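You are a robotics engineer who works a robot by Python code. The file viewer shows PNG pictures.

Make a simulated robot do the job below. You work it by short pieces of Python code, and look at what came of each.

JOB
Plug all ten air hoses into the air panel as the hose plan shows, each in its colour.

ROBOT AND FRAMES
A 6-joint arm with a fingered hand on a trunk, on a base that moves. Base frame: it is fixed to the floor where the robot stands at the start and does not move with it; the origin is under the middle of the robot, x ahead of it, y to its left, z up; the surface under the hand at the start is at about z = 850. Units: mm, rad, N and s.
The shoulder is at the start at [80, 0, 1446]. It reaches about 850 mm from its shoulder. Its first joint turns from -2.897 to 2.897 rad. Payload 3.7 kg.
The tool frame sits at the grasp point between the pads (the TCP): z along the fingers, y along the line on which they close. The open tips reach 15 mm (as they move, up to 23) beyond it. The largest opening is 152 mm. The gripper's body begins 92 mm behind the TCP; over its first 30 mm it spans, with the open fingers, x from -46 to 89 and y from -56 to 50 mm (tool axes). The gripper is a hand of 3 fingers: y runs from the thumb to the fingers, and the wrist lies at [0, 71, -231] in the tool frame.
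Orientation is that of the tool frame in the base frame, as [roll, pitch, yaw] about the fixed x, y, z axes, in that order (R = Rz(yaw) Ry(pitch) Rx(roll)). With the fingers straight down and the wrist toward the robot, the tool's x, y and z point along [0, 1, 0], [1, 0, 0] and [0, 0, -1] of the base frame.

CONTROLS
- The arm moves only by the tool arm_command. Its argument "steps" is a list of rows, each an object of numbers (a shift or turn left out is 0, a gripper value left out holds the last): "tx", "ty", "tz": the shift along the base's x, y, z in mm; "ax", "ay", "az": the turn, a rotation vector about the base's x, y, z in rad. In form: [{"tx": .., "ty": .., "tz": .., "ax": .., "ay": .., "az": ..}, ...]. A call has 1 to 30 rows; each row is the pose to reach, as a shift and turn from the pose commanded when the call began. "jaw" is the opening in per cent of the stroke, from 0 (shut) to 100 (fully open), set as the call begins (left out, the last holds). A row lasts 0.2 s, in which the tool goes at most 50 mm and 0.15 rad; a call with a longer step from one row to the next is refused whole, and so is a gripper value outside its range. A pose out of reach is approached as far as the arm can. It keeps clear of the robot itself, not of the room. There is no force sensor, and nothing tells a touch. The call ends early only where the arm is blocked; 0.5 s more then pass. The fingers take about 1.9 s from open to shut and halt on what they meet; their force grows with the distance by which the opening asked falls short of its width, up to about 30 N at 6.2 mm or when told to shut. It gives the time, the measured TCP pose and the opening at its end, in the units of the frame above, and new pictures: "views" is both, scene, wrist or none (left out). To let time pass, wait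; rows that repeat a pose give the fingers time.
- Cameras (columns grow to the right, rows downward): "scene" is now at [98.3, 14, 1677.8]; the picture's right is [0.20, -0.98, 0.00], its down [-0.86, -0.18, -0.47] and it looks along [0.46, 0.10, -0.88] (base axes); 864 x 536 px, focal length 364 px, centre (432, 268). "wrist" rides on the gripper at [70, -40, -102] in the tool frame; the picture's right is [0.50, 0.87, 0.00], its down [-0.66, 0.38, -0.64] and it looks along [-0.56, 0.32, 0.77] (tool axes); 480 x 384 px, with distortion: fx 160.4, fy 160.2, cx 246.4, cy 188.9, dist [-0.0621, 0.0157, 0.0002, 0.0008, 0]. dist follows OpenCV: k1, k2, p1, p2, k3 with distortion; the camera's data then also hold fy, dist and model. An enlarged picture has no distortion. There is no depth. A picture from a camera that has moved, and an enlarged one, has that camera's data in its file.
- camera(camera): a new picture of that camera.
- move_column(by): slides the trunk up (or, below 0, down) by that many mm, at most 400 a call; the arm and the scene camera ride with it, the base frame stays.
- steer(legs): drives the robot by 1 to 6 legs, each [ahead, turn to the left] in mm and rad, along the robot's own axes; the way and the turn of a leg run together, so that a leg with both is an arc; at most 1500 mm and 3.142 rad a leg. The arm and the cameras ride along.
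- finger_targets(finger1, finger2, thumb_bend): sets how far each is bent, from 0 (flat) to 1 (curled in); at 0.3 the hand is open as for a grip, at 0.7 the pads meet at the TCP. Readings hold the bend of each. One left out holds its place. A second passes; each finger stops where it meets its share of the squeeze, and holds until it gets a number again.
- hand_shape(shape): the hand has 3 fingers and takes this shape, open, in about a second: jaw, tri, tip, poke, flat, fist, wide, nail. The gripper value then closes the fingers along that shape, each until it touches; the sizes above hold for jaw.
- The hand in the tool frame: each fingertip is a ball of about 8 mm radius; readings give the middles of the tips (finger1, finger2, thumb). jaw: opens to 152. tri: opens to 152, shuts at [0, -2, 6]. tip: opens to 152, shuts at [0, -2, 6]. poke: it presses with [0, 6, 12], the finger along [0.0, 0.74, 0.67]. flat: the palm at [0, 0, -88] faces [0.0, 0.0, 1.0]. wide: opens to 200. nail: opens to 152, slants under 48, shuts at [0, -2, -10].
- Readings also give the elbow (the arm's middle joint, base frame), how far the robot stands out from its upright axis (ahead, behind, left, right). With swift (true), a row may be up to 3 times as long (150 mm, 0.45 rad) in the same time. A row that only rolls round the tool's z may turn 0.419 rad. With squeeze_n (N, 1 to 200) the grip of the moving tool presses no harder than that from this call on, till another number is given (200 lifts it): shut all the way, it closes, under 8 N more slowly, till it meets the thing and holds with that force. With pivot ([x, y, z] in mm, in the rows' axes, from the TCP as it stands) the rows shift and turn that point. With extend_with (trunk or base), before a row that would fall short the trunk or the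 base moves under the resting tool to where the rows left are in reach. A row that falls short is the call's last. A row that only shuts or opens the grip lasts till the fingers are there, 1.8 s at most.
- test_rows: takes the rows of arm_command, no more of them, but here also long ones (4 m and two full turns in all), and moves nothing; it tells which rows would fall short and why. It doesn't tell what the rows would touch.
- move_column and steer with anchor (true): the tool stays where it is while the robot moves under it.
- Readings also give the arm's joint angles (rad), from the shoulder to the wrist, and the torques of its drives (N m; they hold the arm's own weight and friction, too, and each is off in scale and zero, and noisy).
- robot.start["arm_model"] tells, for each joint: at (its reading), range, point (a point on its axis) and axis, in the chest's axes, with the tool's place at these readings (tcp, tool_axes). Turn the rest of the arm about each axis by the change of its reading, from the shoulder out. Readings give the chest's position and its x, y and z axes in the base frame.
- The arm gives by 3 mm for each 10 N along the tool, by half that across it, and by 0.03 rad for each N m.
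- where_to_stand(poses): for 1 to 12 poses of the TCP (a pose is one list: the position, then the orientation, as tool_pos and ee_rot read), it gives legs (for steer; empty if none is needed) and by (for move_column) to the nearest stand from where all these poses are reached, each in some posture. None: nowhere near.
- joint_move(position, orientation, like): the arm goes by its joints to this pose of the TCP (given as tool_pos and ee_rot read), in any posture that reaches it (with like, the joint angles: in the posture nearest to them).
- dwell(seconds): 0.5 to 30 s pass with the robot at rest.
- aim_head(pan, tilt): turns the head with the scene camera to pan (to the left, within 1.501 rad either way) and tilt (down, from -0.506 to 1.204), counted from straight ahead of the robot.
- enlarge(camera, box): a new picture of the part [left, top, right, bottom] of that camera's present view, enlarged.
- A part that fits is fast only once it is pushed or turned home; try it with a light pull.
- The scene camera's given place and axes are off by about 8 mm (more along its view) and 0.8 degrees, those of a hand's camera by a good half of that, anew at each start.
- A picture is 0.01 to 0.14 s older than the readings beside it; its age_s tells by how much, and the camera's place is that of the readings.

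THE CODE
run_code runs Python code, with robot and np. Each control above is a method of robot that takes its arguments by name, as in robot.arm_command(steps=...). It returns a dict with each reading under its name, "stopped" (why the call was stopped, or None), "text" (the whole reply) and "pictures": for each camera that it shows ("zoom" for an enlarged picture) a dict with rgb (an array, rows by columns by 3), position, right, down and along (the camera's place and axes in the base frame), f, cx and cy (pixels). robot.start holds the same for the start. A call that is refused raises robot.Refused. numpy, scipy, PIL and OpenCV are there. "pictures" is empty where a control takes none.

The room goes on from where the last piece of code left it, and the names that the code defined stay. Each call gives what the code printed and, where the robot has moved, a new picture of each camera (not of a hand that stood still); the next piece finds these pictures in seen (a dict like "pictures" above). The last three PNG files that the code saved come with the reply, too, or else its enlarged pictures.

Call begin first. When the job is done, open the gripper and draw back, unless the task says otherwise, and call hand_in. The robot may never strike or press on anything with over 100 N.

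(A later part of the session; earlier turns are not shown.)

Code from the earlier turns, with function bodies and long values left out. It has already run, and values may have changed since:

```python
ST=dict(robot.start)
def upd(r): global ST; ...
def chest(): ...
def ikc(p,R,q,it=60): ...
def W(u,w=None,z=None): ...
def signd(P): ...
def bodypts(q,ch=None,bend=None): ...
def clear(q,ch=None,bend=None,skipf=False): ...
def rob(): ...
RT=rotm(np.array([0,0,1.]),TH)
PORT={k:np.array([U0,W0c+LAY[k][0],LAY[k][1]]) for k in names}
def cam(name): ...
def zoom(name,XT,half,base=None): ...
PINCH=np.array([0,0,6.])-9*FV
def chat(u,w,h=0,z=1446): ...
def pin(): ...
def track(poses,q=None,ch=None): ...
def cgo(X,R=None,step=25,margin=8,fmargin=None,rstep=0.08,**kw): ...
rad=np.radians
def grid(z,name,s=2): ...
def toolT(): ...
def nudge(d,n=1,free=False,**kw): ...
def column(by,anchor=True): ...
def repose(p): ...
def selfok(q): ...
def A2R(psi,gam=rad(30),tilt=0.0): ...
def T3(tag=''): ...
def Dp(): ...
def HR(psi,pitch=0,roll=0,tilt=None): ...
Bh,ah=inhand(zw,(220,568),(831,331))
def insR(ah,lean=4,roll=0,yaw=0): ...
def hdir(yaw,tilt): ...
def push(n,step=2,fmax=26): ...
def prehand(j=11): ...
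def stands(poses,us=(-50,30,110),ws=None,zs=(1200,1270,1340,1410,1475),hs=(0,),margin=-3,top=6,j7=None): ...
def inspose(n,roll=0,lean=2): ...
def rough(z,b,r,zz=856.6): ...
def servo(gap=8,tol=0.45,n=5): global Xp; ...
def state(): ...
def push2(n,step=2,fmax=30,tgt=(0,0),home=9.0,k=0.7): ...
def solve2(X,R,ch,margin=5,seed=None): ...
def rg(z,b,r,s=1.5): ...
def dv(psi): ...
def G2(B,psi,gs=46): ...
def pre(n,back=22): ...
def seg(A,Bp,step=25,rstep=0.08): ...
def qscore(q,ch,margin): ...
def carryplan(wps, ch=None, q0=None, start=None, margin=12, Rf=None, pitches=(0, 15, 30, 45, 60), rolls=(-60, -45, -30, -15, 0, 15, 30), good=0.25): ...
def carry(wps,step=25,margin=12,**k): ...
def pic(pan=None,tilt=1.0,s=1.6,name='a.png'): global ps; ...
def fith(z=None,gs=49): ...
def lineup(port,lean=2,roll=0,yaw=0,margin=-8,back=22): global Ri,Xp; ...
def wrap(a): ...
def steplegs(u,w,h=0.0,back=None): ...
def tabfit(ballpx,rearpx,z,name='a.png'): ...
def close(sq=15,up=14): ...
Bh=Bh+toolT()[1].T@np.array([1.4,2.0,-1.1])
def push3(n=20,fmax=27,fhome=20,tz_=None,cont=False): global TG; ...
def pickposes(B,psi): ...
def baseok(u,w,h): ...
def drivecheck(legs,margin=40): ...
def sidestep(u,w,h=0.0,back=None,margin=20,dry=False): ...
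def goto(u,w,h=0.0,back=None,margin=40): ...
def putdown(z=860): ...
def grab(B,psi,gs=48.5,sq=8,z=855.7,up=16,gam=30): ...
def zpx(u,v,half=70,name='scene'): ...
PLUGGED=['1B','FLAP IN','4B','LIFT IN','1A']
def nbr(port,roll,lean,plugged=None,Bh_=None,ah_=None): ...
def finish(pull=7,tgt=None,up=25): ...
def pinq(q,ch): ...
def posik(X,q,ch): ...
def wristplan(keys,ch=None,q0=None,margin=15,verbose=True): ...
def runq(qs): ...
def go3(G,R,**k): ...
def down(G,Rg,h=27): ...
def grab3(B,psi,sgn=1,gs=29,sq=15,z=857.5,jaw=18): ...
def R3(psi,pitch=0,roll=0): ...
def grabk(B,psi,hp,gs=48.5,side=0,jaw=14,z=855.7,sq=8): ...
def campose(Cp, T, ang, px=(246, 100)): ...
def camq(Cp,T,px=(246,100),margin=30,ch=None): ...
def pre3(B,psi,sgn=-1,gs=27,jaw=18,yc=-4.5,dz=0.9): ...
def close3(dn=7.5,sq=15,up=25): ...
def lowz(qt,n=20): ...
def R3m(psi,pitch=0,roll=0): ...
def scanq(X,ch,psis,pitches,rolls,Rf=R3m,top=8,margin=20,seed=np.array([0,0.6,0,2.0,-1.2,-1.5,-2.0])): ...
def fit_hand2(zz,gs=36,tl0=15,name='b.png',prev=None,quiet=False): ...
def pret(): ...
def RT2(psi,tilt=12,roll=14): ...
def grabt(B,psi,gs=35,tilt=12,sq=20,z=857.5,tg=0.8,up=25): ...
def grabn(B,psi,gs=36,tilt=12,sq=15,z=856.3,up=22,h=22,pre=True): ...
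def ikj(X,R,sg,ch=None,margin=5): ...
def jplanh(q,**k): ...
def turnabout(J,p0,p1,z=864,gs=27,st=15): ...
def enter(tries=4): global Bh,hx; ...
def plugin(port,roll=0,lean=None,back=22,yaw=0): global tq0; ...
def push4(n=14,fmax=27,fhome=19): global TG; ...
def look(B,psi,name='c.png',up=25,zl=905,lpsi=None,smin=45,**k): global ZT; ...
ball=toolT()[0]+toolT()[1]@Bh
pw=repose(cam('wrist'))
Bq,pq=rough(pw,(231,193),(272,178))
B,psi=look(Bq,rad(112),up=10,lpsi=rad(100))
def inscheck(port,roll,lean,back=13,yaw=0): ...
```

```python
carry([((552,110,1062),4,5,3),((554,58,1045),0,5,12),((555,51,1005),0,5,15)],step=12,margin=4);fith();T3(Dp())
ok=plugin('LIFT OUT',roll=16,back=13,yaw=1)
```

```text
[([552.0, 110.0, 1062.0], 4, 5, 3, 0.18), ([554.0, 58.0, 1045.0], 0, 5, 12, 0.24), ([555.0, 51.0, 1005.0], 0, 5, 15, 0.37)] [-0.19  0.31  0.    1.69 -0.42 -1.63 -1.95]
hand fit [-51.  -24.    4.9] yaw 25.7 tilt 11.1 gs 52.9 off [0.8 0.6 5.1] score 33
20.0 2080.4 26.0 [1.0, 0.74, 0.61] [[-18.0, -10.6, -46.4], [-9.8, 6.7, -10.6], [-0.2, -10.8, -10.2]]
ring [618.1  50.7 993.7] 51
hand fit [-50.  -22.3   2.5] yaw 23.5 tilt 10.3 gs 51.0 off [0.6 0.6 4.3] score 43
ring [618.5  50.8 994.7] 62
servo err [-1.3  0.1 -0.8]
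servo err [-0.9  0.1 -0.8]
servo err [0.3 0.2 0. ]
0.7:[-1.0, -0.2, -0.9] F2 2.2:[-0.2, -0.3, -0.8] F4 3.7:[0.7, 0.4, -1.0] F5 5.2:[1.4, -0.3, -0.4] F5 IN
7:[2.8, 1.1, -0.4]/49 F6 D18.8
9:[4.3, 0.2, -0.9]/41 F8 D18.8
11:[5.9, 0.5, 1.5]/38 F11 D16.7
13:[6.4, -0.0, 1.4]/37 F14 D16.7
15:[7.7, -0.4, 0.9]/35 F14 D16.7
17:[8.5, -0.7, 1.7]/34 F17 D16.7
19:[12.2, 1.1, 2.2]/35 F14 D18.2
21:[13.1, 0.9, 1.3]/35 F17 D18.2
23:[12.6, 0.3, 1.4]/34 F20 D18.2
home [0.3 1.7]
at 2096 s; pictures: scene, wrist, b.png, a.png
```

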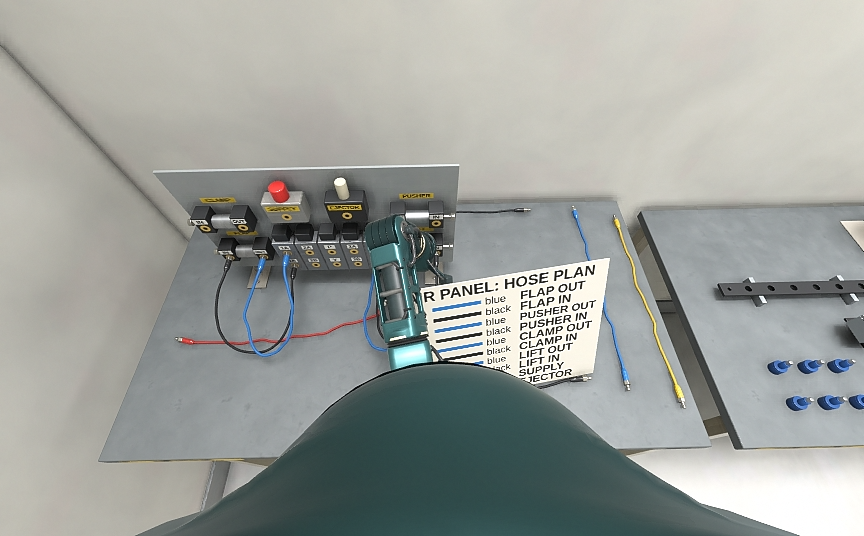

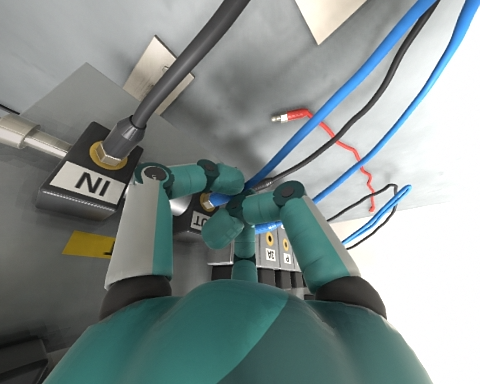

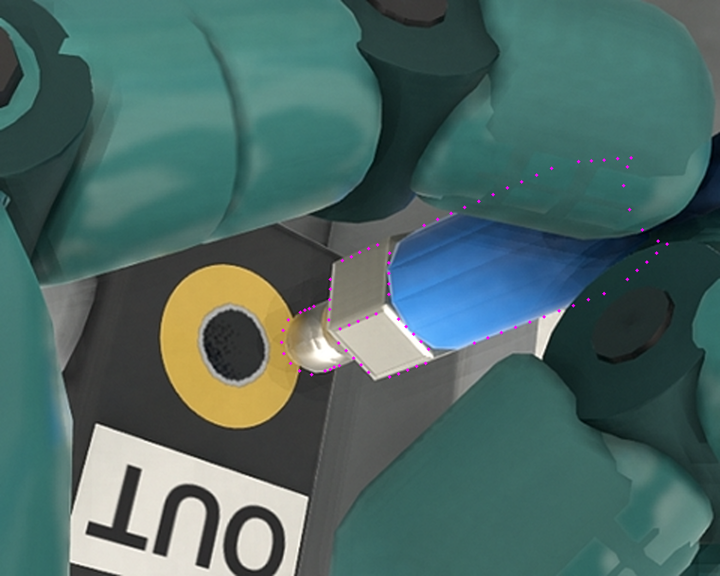

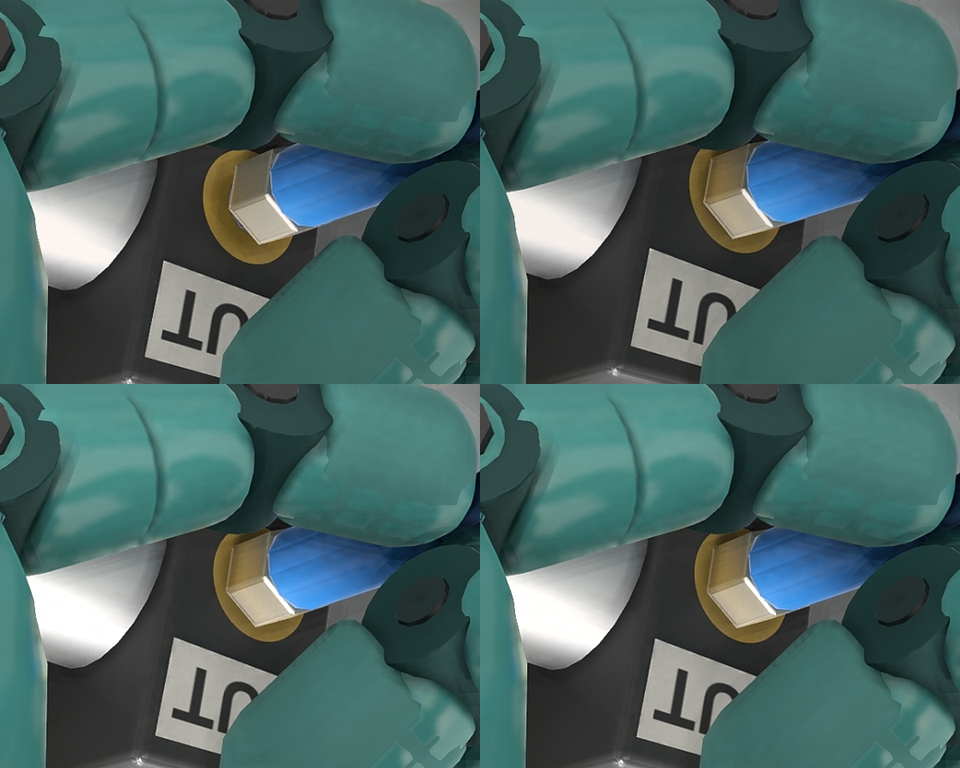

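```python
finish();PLUGGED.append('LIFT OUT')
carry([((562,55,1060),0,5,12),((556,110,1085),6,5,3),((535,200,1085),15,8,0),((430,250,1080),30,10,0)],margin=3);prehand(14)
pic(0.3,1.0,name=None);zs=zpx(480,300,170);grid(zs,'b.png',1.3)
```

```text
neutral (array([11.1,  0.3,  1.1]), 38) [ 6. -1. -2.]
pull 5.0 (array([9.4, 0.3, 1.7]), 39) [-4.  0.  1.] 18.6
[([562.0, 55.0, 1060.0], 0, 5, 12, 0.21), ([556.0, 110.0, 1085.0], 6, 5, 3, 0.14), ([535.0, 200.0, 1085.0], 15, 8, 0, 0.16), ([430.0, 250.0, 1080.0], 30, 10, 0, 0.15)] [-0.91  0.31  0.    1.96 -0.8  -1.86 -2.06]
32.2 2108.8 27.5 [1.0, 0.71, 0.56] [[-18.8, -10.2, -47.9], [-15.7, 9.1, -10.0], [0.1, -19.0, -9.9]]
at 2110 s; pictures: scene, wrist, a.png, b.png
```

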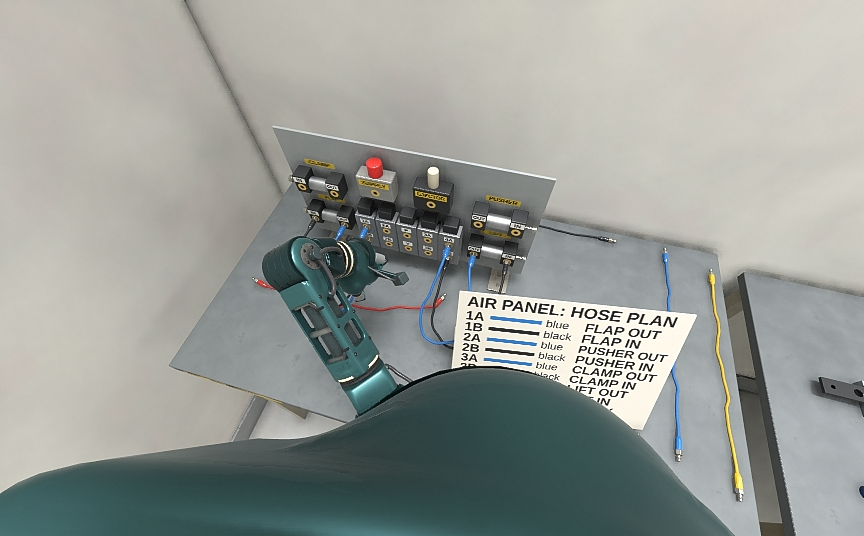

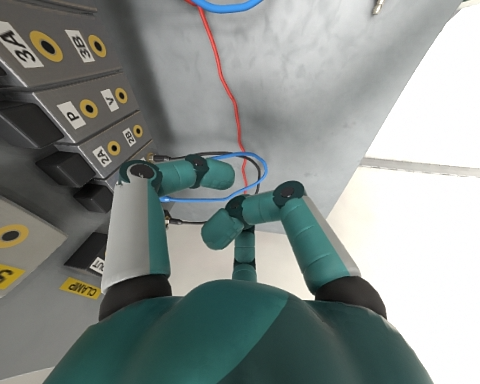

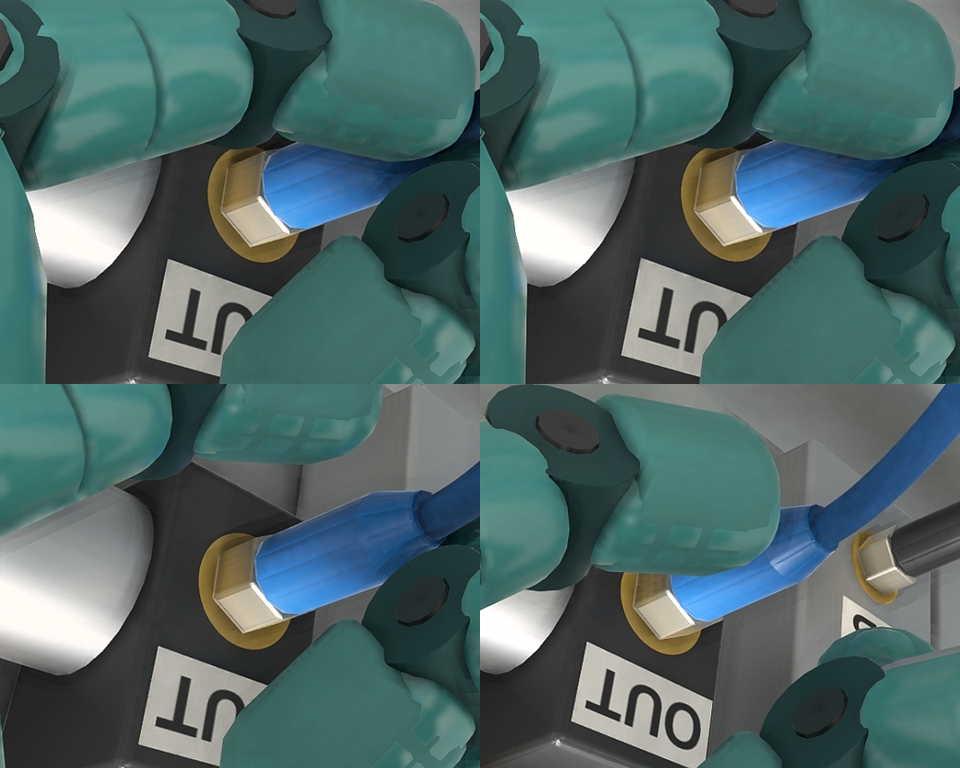

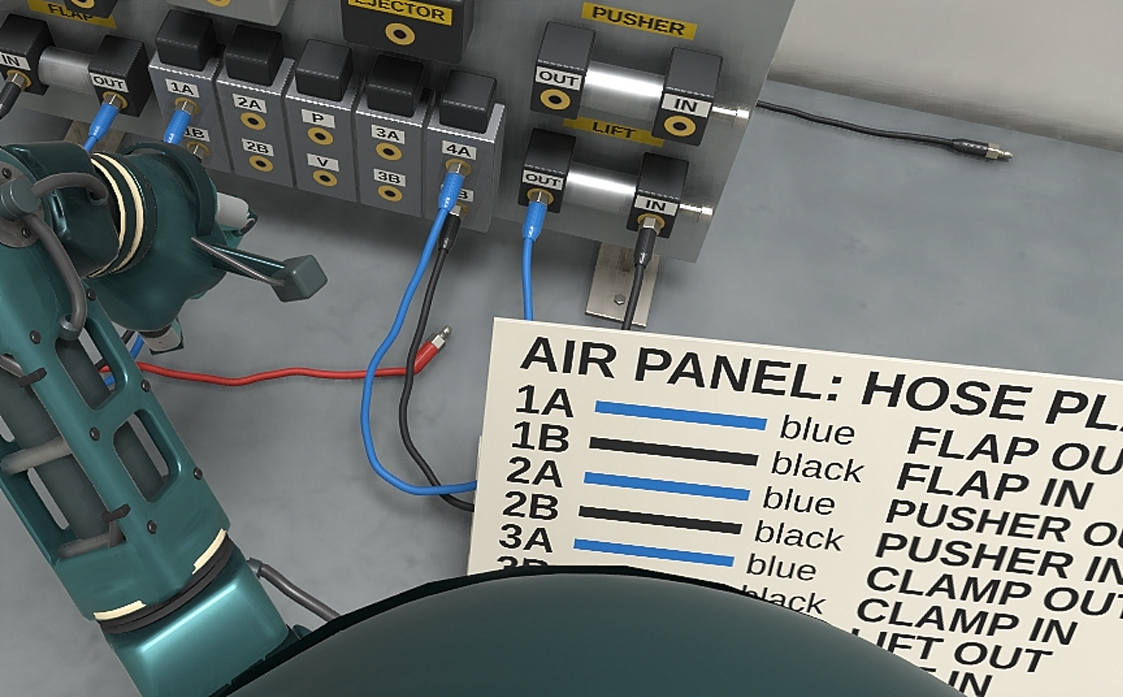

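```python
class Pinched:
    def __enter__(s): s.o=(ST['fingertips'],ST['bend']);ST['fingertips']=[[-18.0,-10.6,-46.4],[-9.8,6.4,-10.2],[-0.2,-11.0,-10.2]];ST['bend']=[1.0,0.74,0.61]
    def __exit__(s,*a): ST['fingertips'],ST['bend']=s.o
B0=np.array([-49.5,-27.5,-2.5]);a0=hdir(rad(29),rad(4))
with Pinched():
    for port,extra in (('2B',[]),('2B',['V']),('3B',[]),('3B',['V']),('V',[]),('V',['2B']),('V',['2B','3B']),('2A',['2B','V','3B']),('2A',['2B','V','3B','P']),('3A',['2B','V','3B']),('3A',['2B','V','3B','P']),('P',['2B','V','3B','2A','3A'])):
        print(port,extra,' '.join('%d:%.0f'%(r_,nbr(port,r_,5.5,PLUGGED+extra,B0,a0)[0]) for r_ in (-50,-40,-30,-20,-10,0,10,20,30,40,50)))
```

```text
2B [] -50:-17 -40:-10 -30:-14 -20:-14 -10:-11 0:-5 10:2 20:4 30:10 40:18 50:14
2B ['V'] -50:-17 -40:-10 -30:-14 -20:-14 -10:-11 0:-5 10:-0 20:-7 30:-15 40:-9 50:-9
3B [] -50:6 -40:17 -30:9 -20:4 -10:2 0:-5 10:-11 20:-13 30:-15 40:-10 50:-14
3B ['V'] -50:-9 -40:-10 -30:-14 -20:-7 -10:-0 0:-5 10:-11 20:-13 30:-15 40:-10 50:-14
V [] -50:-24 -40:-17 -30:0 -20:18 -10:37 0:45 10:36 20:22 30:4 40:-13 50:-28
V ['2B'] -50:-24 -40:-17 -30:-14 -20:-7 -10:-0 0:7 10:13 20:17 30:4 40:-13 50:-28
V ['2B', '3B'] -50:-24 -40:-17 -30:-14 -20:-7 -10:-0 0:7 10:-0 20:-7 30:-15 40:-13 50:-28
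2A ['2B', 'V', '3B'] -50:-9 -40:-10 -30:-14 -20:-7 -10:-0 0:7 10:13 20:17 30:21 40:26 50:18
2A ['2B', 'V', '3B', 'P'] -50:-9 -40:-10 -30:-14 -20:-7 -10:-0 0:7 10:-0 20:-7 30:-15 40:-9 50:-9
3A ['2B', 'V', '3B'] -50:19 -40:26 -30:21 -20:17 -10:13 0:7 10:-0 20:-7 30:-15 40:-9 50:-9
3A ['2B', 'V', '3B', 'P'] -50:-9 -40:-10 -30:-14 -20:-7 -10:-0 0:7 10:-0 20:-7 30:-15 40:-9 50:-9
P ['2B', 'V', '3B', '2A', '3A'] -50:-9 -40:-10 -30:-14 -20:-7 -10:-0 0:7 10:-0 20:-7 30:-15 40:-9 50:-9
at 2110 s; pictures: none, as the robot has not moved
```

```python
Bk=np.array([295,140,856.6]);Bt=np.array([480,250,856.6])
with Pinched():
    o=stands(pickposes(Bk,rad(80))+pickposes(Bt,rad(35))+[inspose('2B',36,5)],us=(-120,-60,0,60),ws=(-100,-20,60,140),zs=(1340,1410,1475),top=8,j7=-1,margin=-5)
    print();o=stands(pickposes(Bt,rad(35))+[inspose('2B',36,5)],us=(-60,0,60,120),ws=(-20,60,140,220,300),zs=(1340,1410,1475),top=6,j7=-1,margin=-5)
```

```text
(np.float64(0.63), 0, -20, 0, 1475, array([-0.74,  0.35,  0.  ,  1.01, -0.7 , -1.16, -1.74]))
(np.float64(0.61), -60, 60, 0, 1410, array([-0.49,  0.31,  0.  ,  1.32, -0.58, -1.23, -2.13]))
(0.53, 0, -20, 0, 1410, array([-0.74,  0.3 ,  0.  ,  1.34, -0.65, -1.38, -1.92]))
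(np.float64(0.51), -60, 140, 0, 1410, array([-0.3 ,  0.21,  0.  ,  1.47, -0.49, -1.17, -2.33]))
(np.float64(0.5), 60, -20, 0, 1475, array([-0.86,  0.2 ,  0.  ,  1.24, -0.7 , -1.29, -1.7 ]))
(np.float64(0.48), -60, 220, 0, 1475, array([-0.09,  0.19,  0.  ,  1.25, -0.44, -0.86, -2.43]))
at 2110 s; pictures: none, as the robot has not moved
```

```python
o=stands([(Bk-25*dv(rad(80)),R3m(80)),(Bk-25*dv(rad(80))+[0,0,60],R3m(80)),(Bt-25*dv(rad(35)),R3m(35))],us=(-180,-120,-60,0),ws=(-100,-20,60),zs=(1340,1410,1475),top=8,j7=-1,margin=-5)
ch=chat(-60,0,0,1475)
for nm,R in (('A2',HR(80,0,0,0)),('A2 95',HR(95,0,0,0)),('3m',R3m(80))):
    b=ikj(Bk-27*dv(rad(80)),R,-1,ch,-60);print(nm,b,b and clear(b[1],ch,skipf=True))
```

```text
(0.18, -120, 60, 0, 1340, array([-0.24, -0.07,  0.  ,  2.08, -0.27, -1.36, -2.76]))
(np.float64(0.17), -60, -20, 0, 1340, array([-0.63, -0.13,  0.  ,  2.14, -0.48, -1.49, -2.43]))
(np.float64(0.14), -60, -20, 0, 1410, array([-0.63, -0.16,  0.  ,  1.9 , -0.51, -1.25, -2.3 ]))
(0.13, 0, -100, 0, 1340, array([-1.02, -0.07,  0.  ,  2.09, -0.65, -1.68, -2.13]))
A2 None None
A2 95 None None
3m (0.76, array([-0.55 , -0.183,  0.   ,  1.674, -0.531, -0.999, -2.238])) (21.0, 'sign', 44)
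at 2110 s; pictures: none, as the robot has not moved
```

```python
goto(-60,rob()[1],0);upd(robot.arm_command(steps=[{}]*4,jaw=18))
X,R=pin();cgo([310,190,1000],R3m(60));cgo([285,135,915],R3m(80))
z=repose(zoom('wrist',Bk-22*dv(rad(80)),45));Bk,pk,s=fit_table2(z,Bk,rad(80),'c.png');pw=repose(cam('wrist'));grid(pw,'a.png',2)
```

```text
rob [-57.19 -20.69  -0.01]
table fit [295.9 130.6 856.8] psi 87.5 pitch 1.6 score 68
at 2116 s; pictures: scene, wrist, c.png, a.png
```

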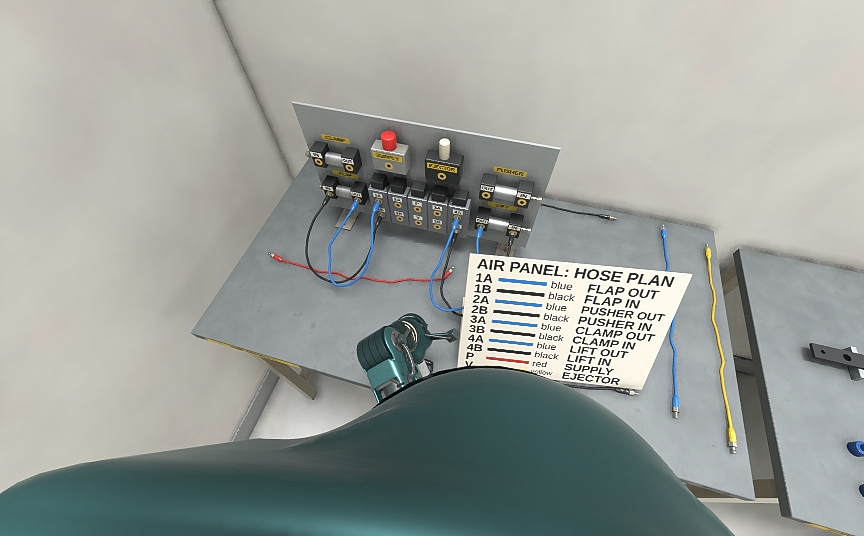

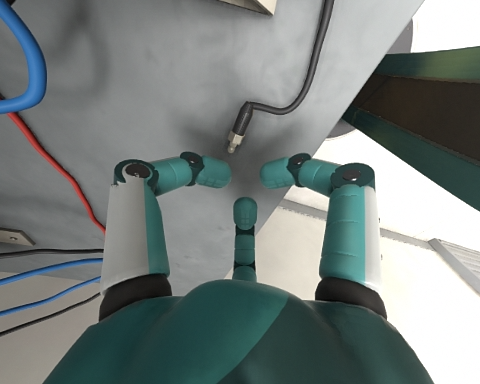

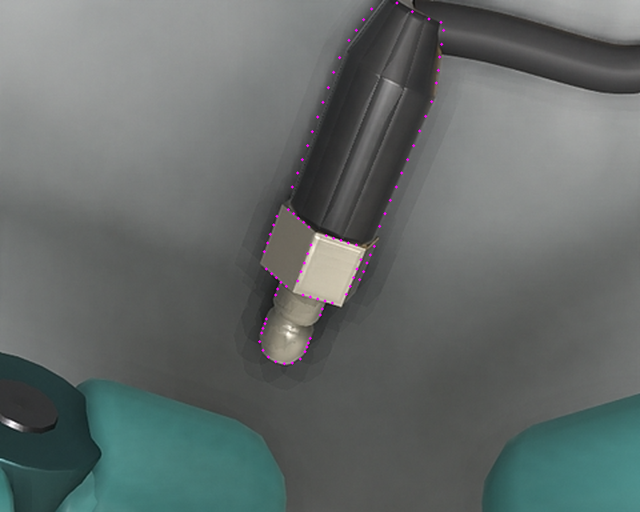

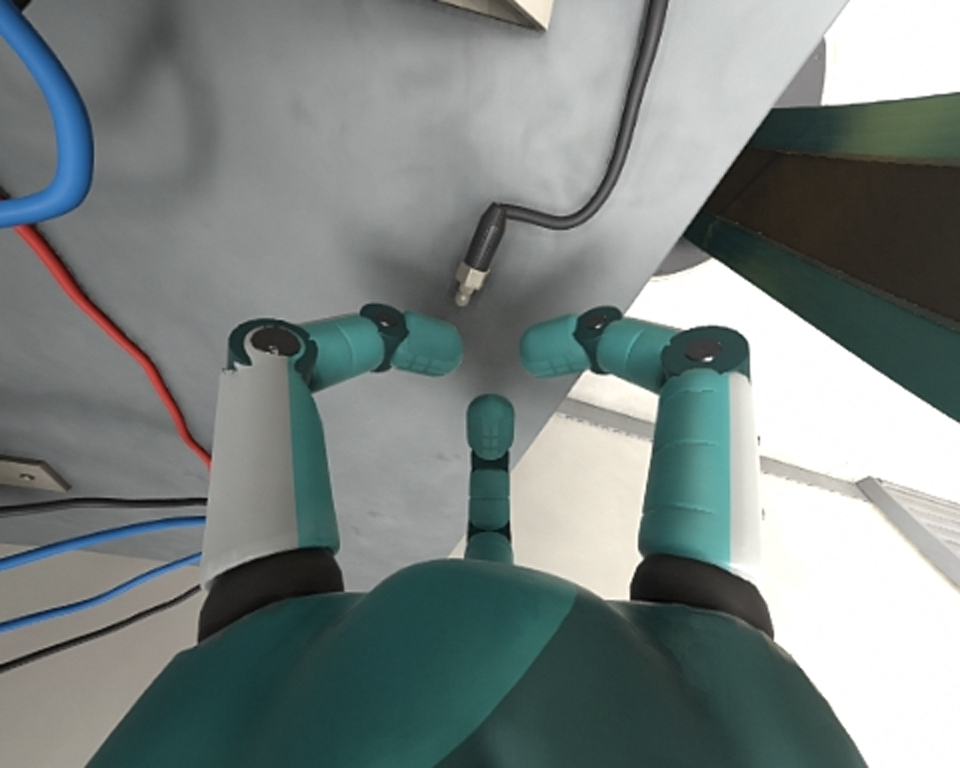

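```python
prehand(14);G=Bk-27*dv(pk);ch=chest()
for p in (87,75,60):
    R=HR(p,0,0,0);c,C=ch;q,e=ikc(C.T@(W(G-R@PINCH)-c),C.T@RT@R,np.array(ST['joint angles']),60);print(p,q.round(2),round(e,1),clear(q,ch,skipf=True),selfok(q))
for st in ((-120,-20),(-120,-100),(-60,-100)):
    b=ikj(G,HR(87,0,0,0),-1,chat(*st,0,1468),-60);print(st,b,b and clear(b[1],chat(*st,0,1468),skipf=True))
```

```text
32.8 2119.8 28.1 [1.0, 0.71, 0.56] [[-19.2, -11.0, -47.3], [-16.5, 9.2, -10.5], [-0.2, -19.3, -9.9]]
87 [-0.39 -0.19  0.    1.73  0.07 -0.84 -3.  ] 68.2 (-12.8, 'sign', 44) True
75 [-0.46 -0.2   0.    1.73 -0.16 -0.85 -2.88] 0.0 (-12.9, 'sign', 44) False
60 [-0.54 -0.18  0.    1.72 -0.42 -0.95 -2.46] 0.0 (5.3, 'sign', 44) True
(-120, -20) None None
(-120, -100) None None
(-60, -100) (0.12, array([-0.662, -0.078,  0.   ,  1.601, -0.164, -0.84 , -2.885])) (-8.4, 'sign', 44)
at 2120 s; pictures: scene, wrist
```

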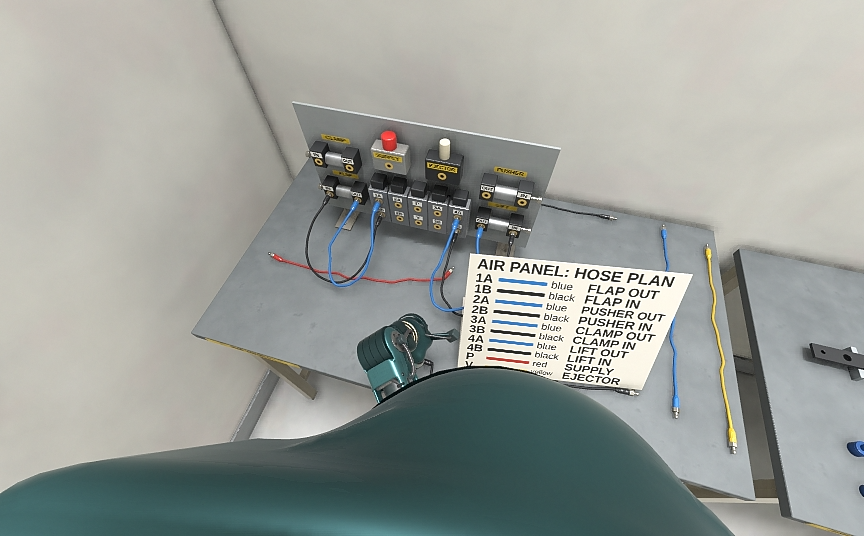

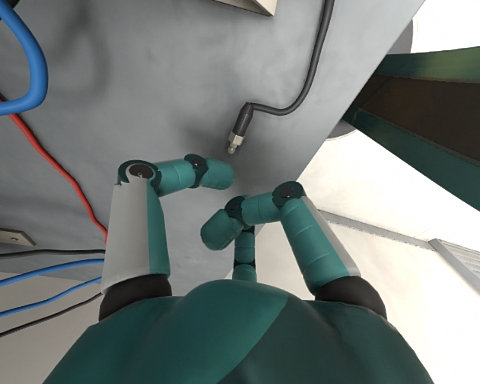

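```python
prehand(19);hp=rad(56);Gc=Bk-28*dv(pk)
s=grabn(Gc+28*dv(hp),hp,gs=28,tilt=0,sq=12,z=856,up=8,h=25,pre=False)
```

```text
39.0 2123.6 29.0 [1.0, 0.68, 0.53] [[-18.4, -11.5, -47.8], [-18.9, 11.2, -9.5], [-0.2, -23.0, -9.2]]
dz [0.7 1.2 0.4]
29.3 2126.9 7.5 [0.84, 0.7, 0.59] [[-6.0, -3.6, -21.4], [-15.4, 9.2, -9.7], [-0.2, -15.8, -8.8]]
26.5 2127.8 2.2 [0.86, 0.72, 0.59] [[-8.3, -5.0, -23.5], [-13.7, 8.6, -11.0], [0.1, -14.0, -11.3]]
24.7 2130.5 24.5 [1.0, 0.72, 0.95] [[-19.1, -11.2, -46.7], [-14.5, 8.3, -10.9], [0.5, -11.3, -12.6]]
hand fit [-29.4 -15.1 -10.6] yaw 27.7 tilt -3.5 gs 26.1 off [ 0.6 -1.5  2.8] score 32
at 2131 s; pictures: scene, wrist, a.png, b.png
```

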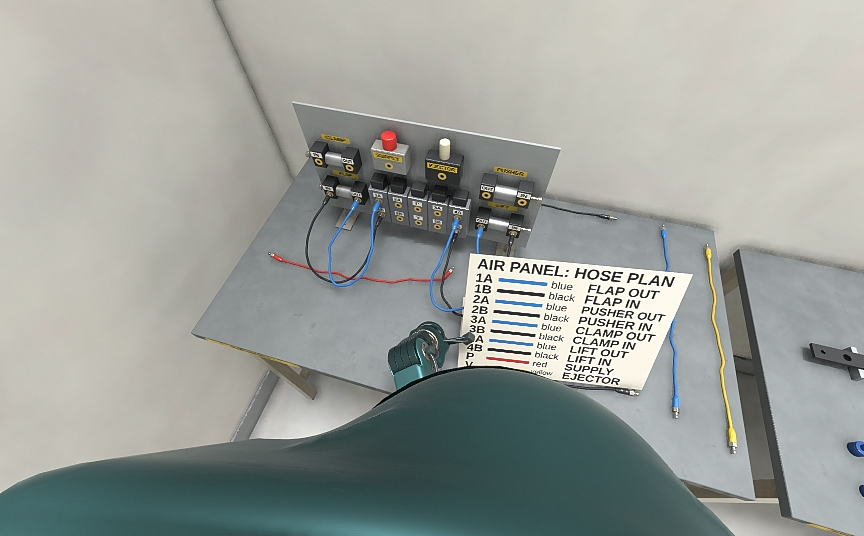

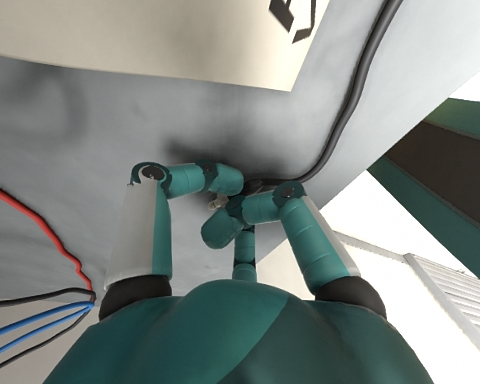

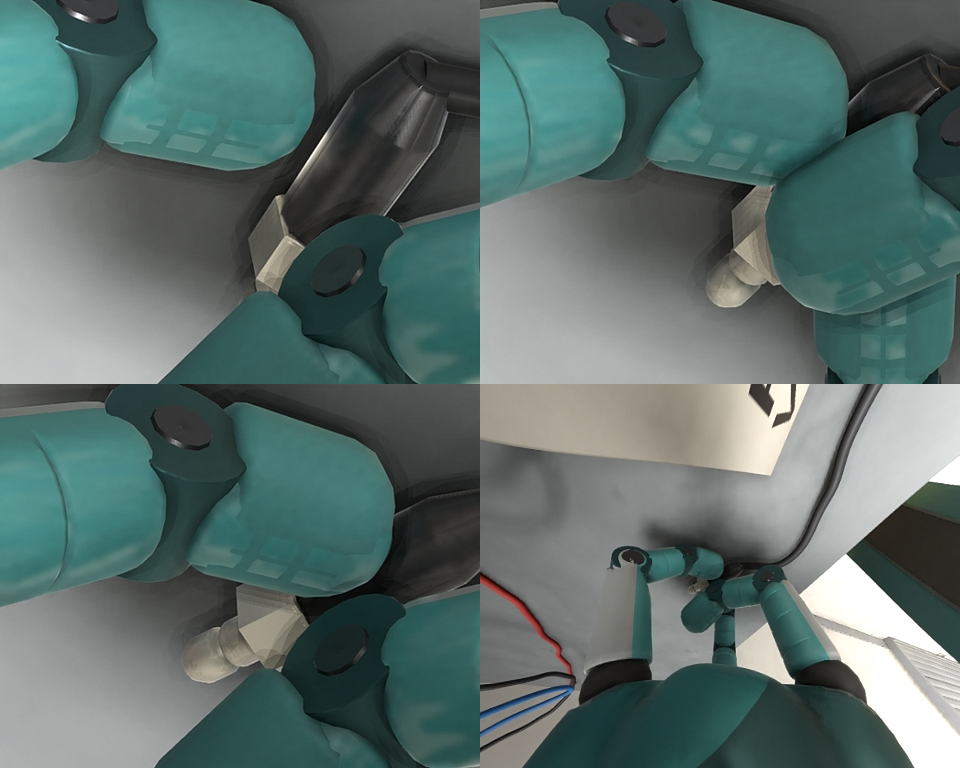

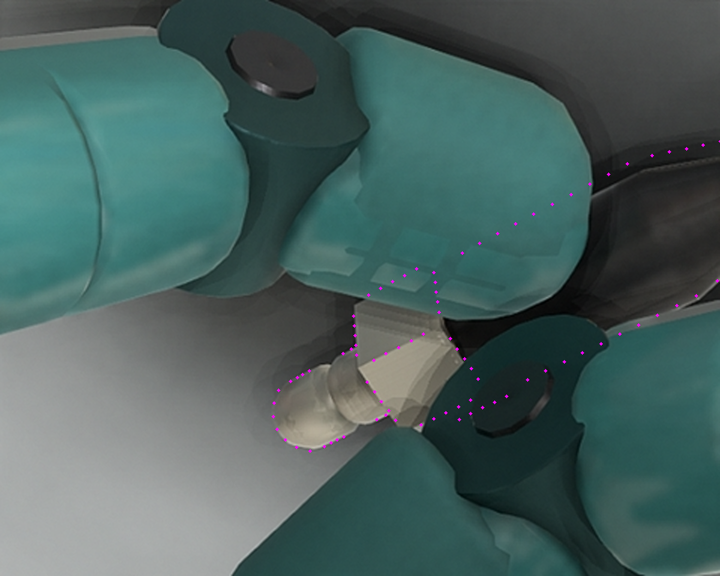

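```python
cgo([295,175,868],HR(45,0,0,0),step=15,fmargin=0,margin=4);cgo([345,240,868],HR(30,0,0,0),step=15,fmargin=0);cgo([430,242,866],HR(10,0,0,0),step=15,fmargin=0)
pw=repose(cam('wrist'));grid(pw,'a.png',2)
```

```text
at 2136 s; pictures: scene, wrist, a.png
```

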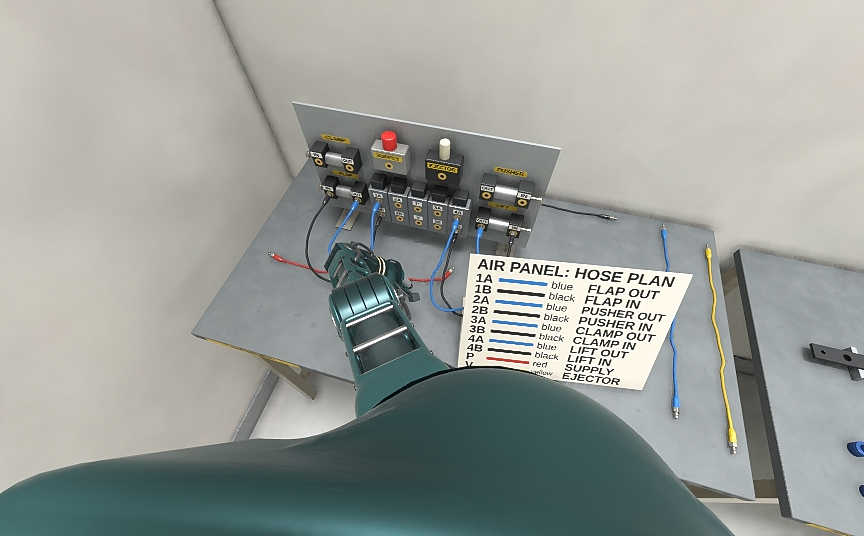

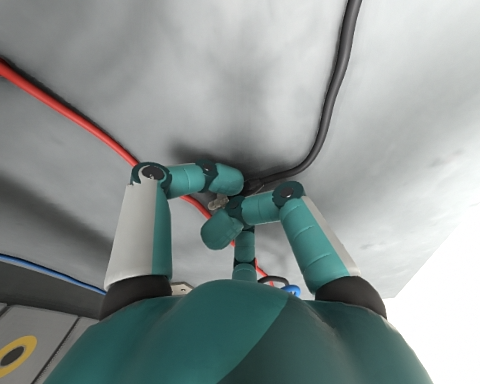

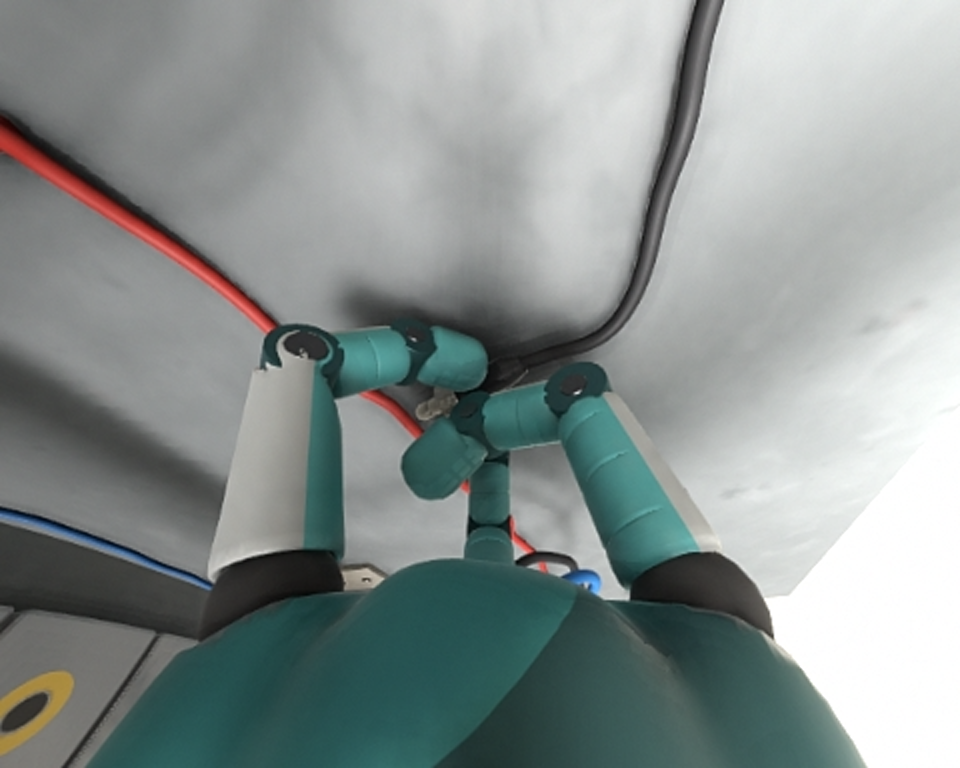

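```python
cgo([428,242,865],HR(2,0,0,0),step=15,fmargin=0);ball=toolT()[0]+toolT()[1]@Bh;putdown(861)
sidestep(5,rob()[1],0)
B,psi=look(np.r_[ball[:2],856.6],rad(2),up=5);grid(cam('wrist'),'b.png',2)
```

```text
Traceback (most recent call last):
  File "code332", line 1, in <module>
    cgo([428,242,865],HR(2,0,0,0),step=15,fmargin=0);ball=toolT()[0]+toolT()[1]@Bh;putdown(861)
    ~~~^^^^^^^^^^^^^^^^^^^^^^^^^^^^^^^^^^^^^^^^^^^^^
  File "code30", line 26, in cgo
    poses=cpath(X,R,step,rstep);qs=track(poses)
                                   ~~~~~^^^^^^^
  File "code30", line 14, in track
    assert e<1.0,('unreachable',p.round(),q2.round(2),e)
           ^^^^^
AssertionError: ('unreachable', array([422., 241., 855.]), array([-0.73,  0.79,  0.  ,  0.27, -0.74, -1.24, -1.16]), np.float64(5.905201405461157))
at 2136 s; pictures: none, as the robot has not moved
```

```python
sidestep(15,rob()[1],0,margin=-20)
cgo([428,242,865],HR(2,0,0,0),step=15,fmargin=0);print(ST['joint angles']);ball=toolT()[0]+toolT()[1]@Bh;putdown(861)
B,psi=look(np.r_[ball[:2],856.6],rad(2),up=5);grid(cam('wrist'),'b.png',2)
```

```text
Traceback (most recent call last):
  File "code333", line 1, in <module>
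    sidestep(15,rob()[1],0,margin=-20)
    ~~~~~~~~^^^^^^^^^^^^^^^^^^^^^^^^^^
  File "code181", line 12, in sidestep
    baseok(uu,ww,hh);ch=chat(uu,ww,hh,z);q=track([(p,R)],q,ch)[0];m=min(m,qscore(q,ch,margin));assert m>0.03,('arm',uu,ww,hh,q.round(2),clear(q,ch),selfok(q))
                                           ~~~~~^^^^^^^^^^^^^^
  File "code30", line 15, in track
    assert np.abs(q2-q).max()<0.6,('jump',q.round(2),q2.round(2))
           ^^^^^^^^^^^^^^^^^^^^^^
AssertionError: ('jump', array([-0.73,  0.78,  0.  ,  0.26, -0.76, -1.19, -1.19]), array([-0.85,  0.43,  0.  ,  0.96, -0.69, -1.52, -1.34]))
at 2136 s; pictures: none, as the robot has not moved
```

```python
nudge([-10,-5,10],2);column(-45,True);print(ST['joint angles'],pin()[0].round())
cgo([428,242,865],HR(2,0,0,0),step=10,fmargin=0);print(ST['joint angles']);ball=toolT()[0]+toolT()[1]@Bh;putdown(861)
B,psi=look(np.r_[ball[:2],856.6],rad(2),up=5);grid(cam('wrist'),'b.png',2)
```

```text
[-0.737, 0.534, 0.0, 0.991, -0.7, -1.559, -1.515] [421. 237. 876.]
[-0.737, 0.641, 0.0, 0.752, -0.688, -1.541, -1.328]
29.2 2145.7 27.6 [1.0, 0.72, 0.58] [[-17.9, -11.1, -46.7], [-14.5, 8.1, -9.4], [-0.1, -17.3, -8.8]]
table fit [445.9 233.7 856.5] psi -9.0 pitch 2.1 score 66
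at 2147 s; pictures: scene, wrist, c.png, b.png
```

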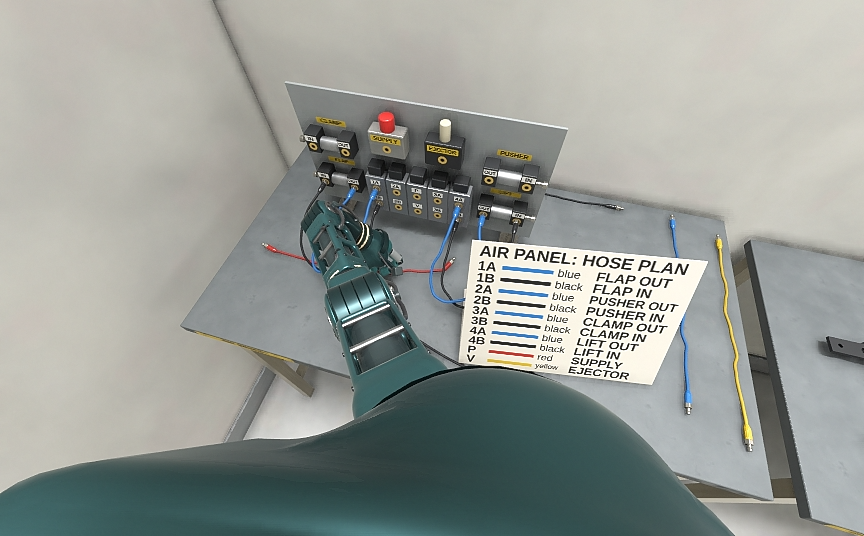

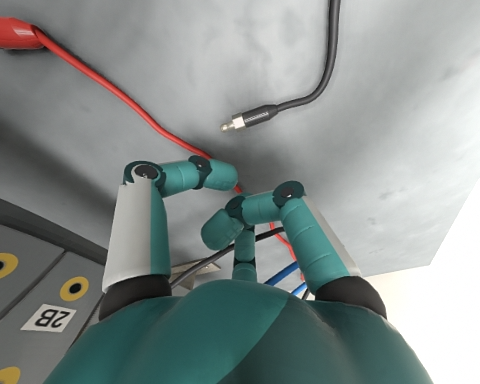

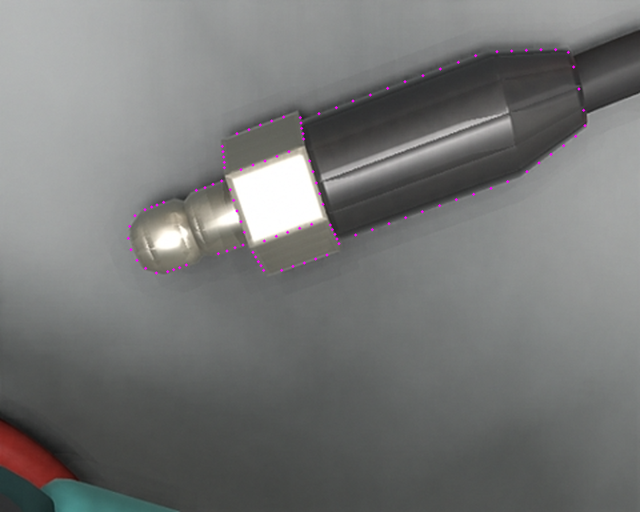

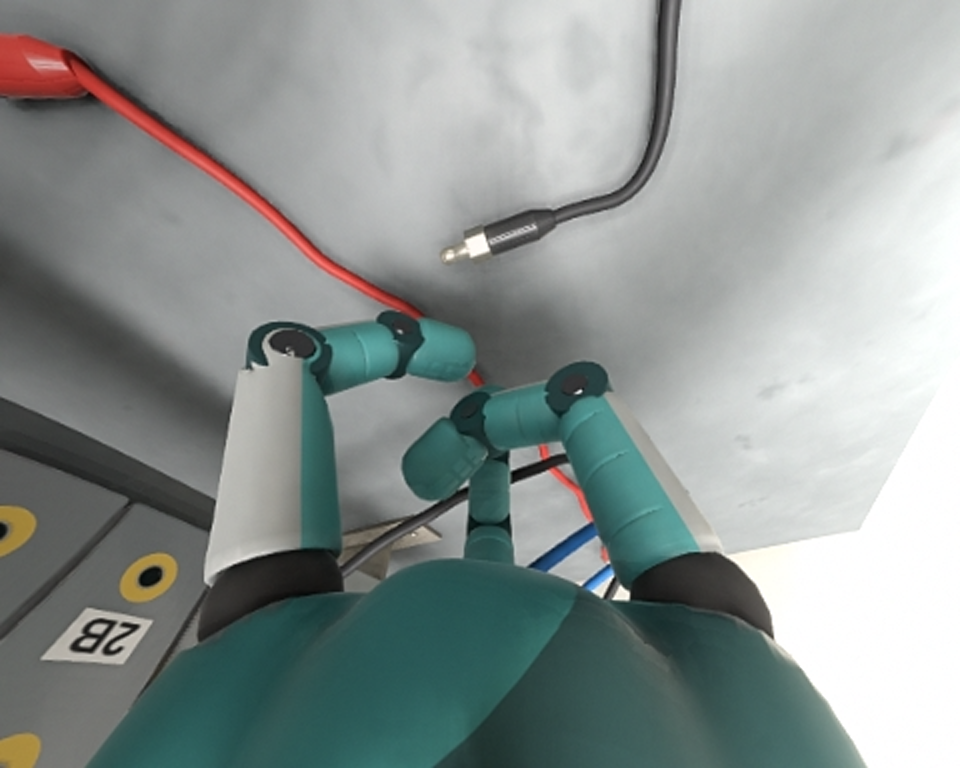

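```python
s=grab(B,psi)
print([(r_,nbr('2B',r_,5)) for r_ in (28,32,36,40)])
wps=[((440,240,915),-3,8,12),((490,248,945),0,6,28),((540,264,955),0,5,36),((552,268,955),0,5,36)]
pl=carryplan(wps,margin=5);print(ikj(*inspose('2B',36,5),-1,margin=-20))
```

```text
22.9 2150.9 2.0 [0.83, 0.72, 0.61] [[-4.4, -2.6, -19.2], [-11.9, 6.9, -9.4], [0.5, -12.3, -8.7]]
18.8 2155.5 24.8 [0.99, 0.74, 0.92] [[-18.7, -10.7, -44.7], [-10.5, 5.6, -12.4], [-0.3, -10.0, -10.1]]
hand fit [-48.2 -29.5   0. ] yaw 32.4 tilt 7.6 gs 51.8 off [0.5 0.2 4.4] score 46
[(28, (9.0, '1A', 11)), (32, (12.6, '1A', 11)), (36, (16.4, '1A', 11)), (40, (20.3, '1A', 11))]
[([440.0, 240.0, 915.0], -3, 8, 12, 0.29), ([490.0, 248.0, 945.0], 0, 6, 28, 0.45), ([540.0, 264.0, 955.0], 0, 5, 36, 0.71), ([552.0, 268.0, 955.0], 0, 5, 36, 0.71)] [-0.42  0.72  0.    0.91 -0.17 -1.25 -1.55]
(np.float64(0.36), array([-0.399,  0.871,  0.   ,  0.608, -0.174, -1.099, -1.544]))
at 2156 s; pictures: scene, wrist, a.png, b.png
```

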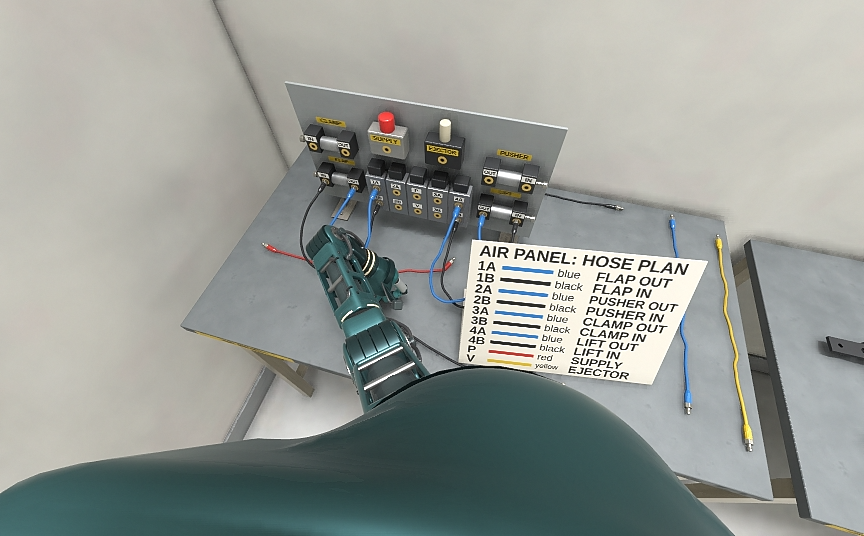

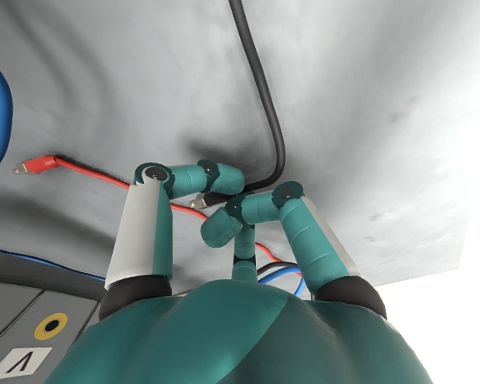

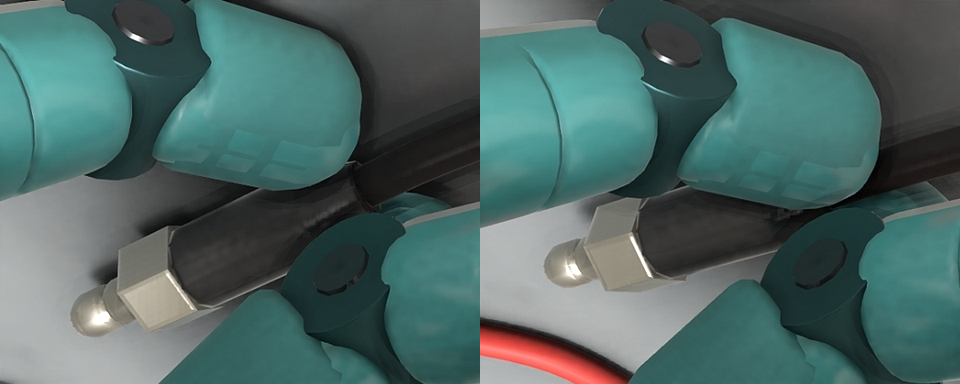

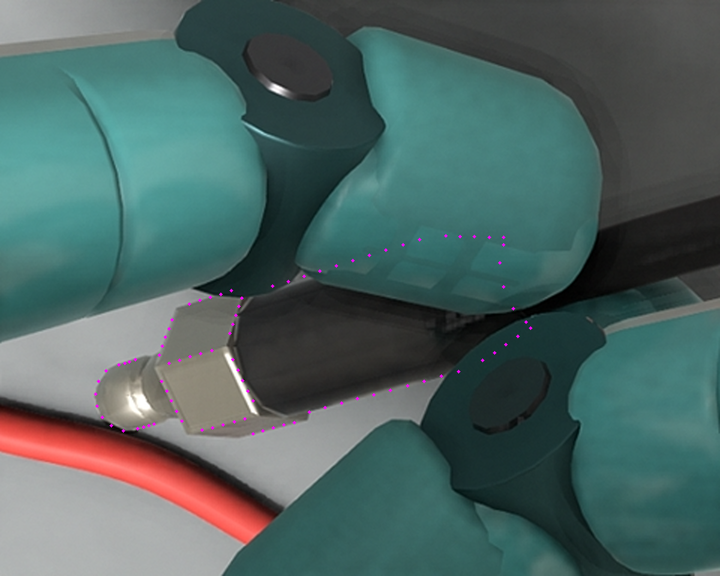

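```python
carry([((440,240,915),-3,8,12),((490,248,945),0,8,26)],step=15,margin=5);column(-30,True)
carry([((535,262,956),0,8,32),((548,266,956),0,8,32)],step=12,margin=5);fith();T3(Dp());grid(cam('wrist'),'a.png',2)
```

```text
[([440.0, 240.0, 915.0], -3, 8, 12, 0.29), ([490.0, 248.0, 945.0], 0, 8, 26, 0.45)] [-0.52  0.49  0.    1.31 -0.38 -1.47 -1.51]
[([535.0, 262.0, 956.0], 0, 8, 32, 0.58), ([548.0, 266.0, 956.0], 0, 8, 32, 0.62)] [-0.46  0.68  0.    1.1  -0.26 -1.38 -1.54]
hand fit [-47.5 -30.5   2.3] yaw 34.4 tilt 9.4 gs 52.4 off [0.4 1.  5.4] score 35
19.1 2161.2 24.7 [0.99, 0.74, 0.92] [[-18.7, -10.7, -44.7], [-10.5, 5.6, -12.4], [-0.1, -10.3, -10.9]]
at 2161 s; pictures: scene, wrist, b.png, a.png
```

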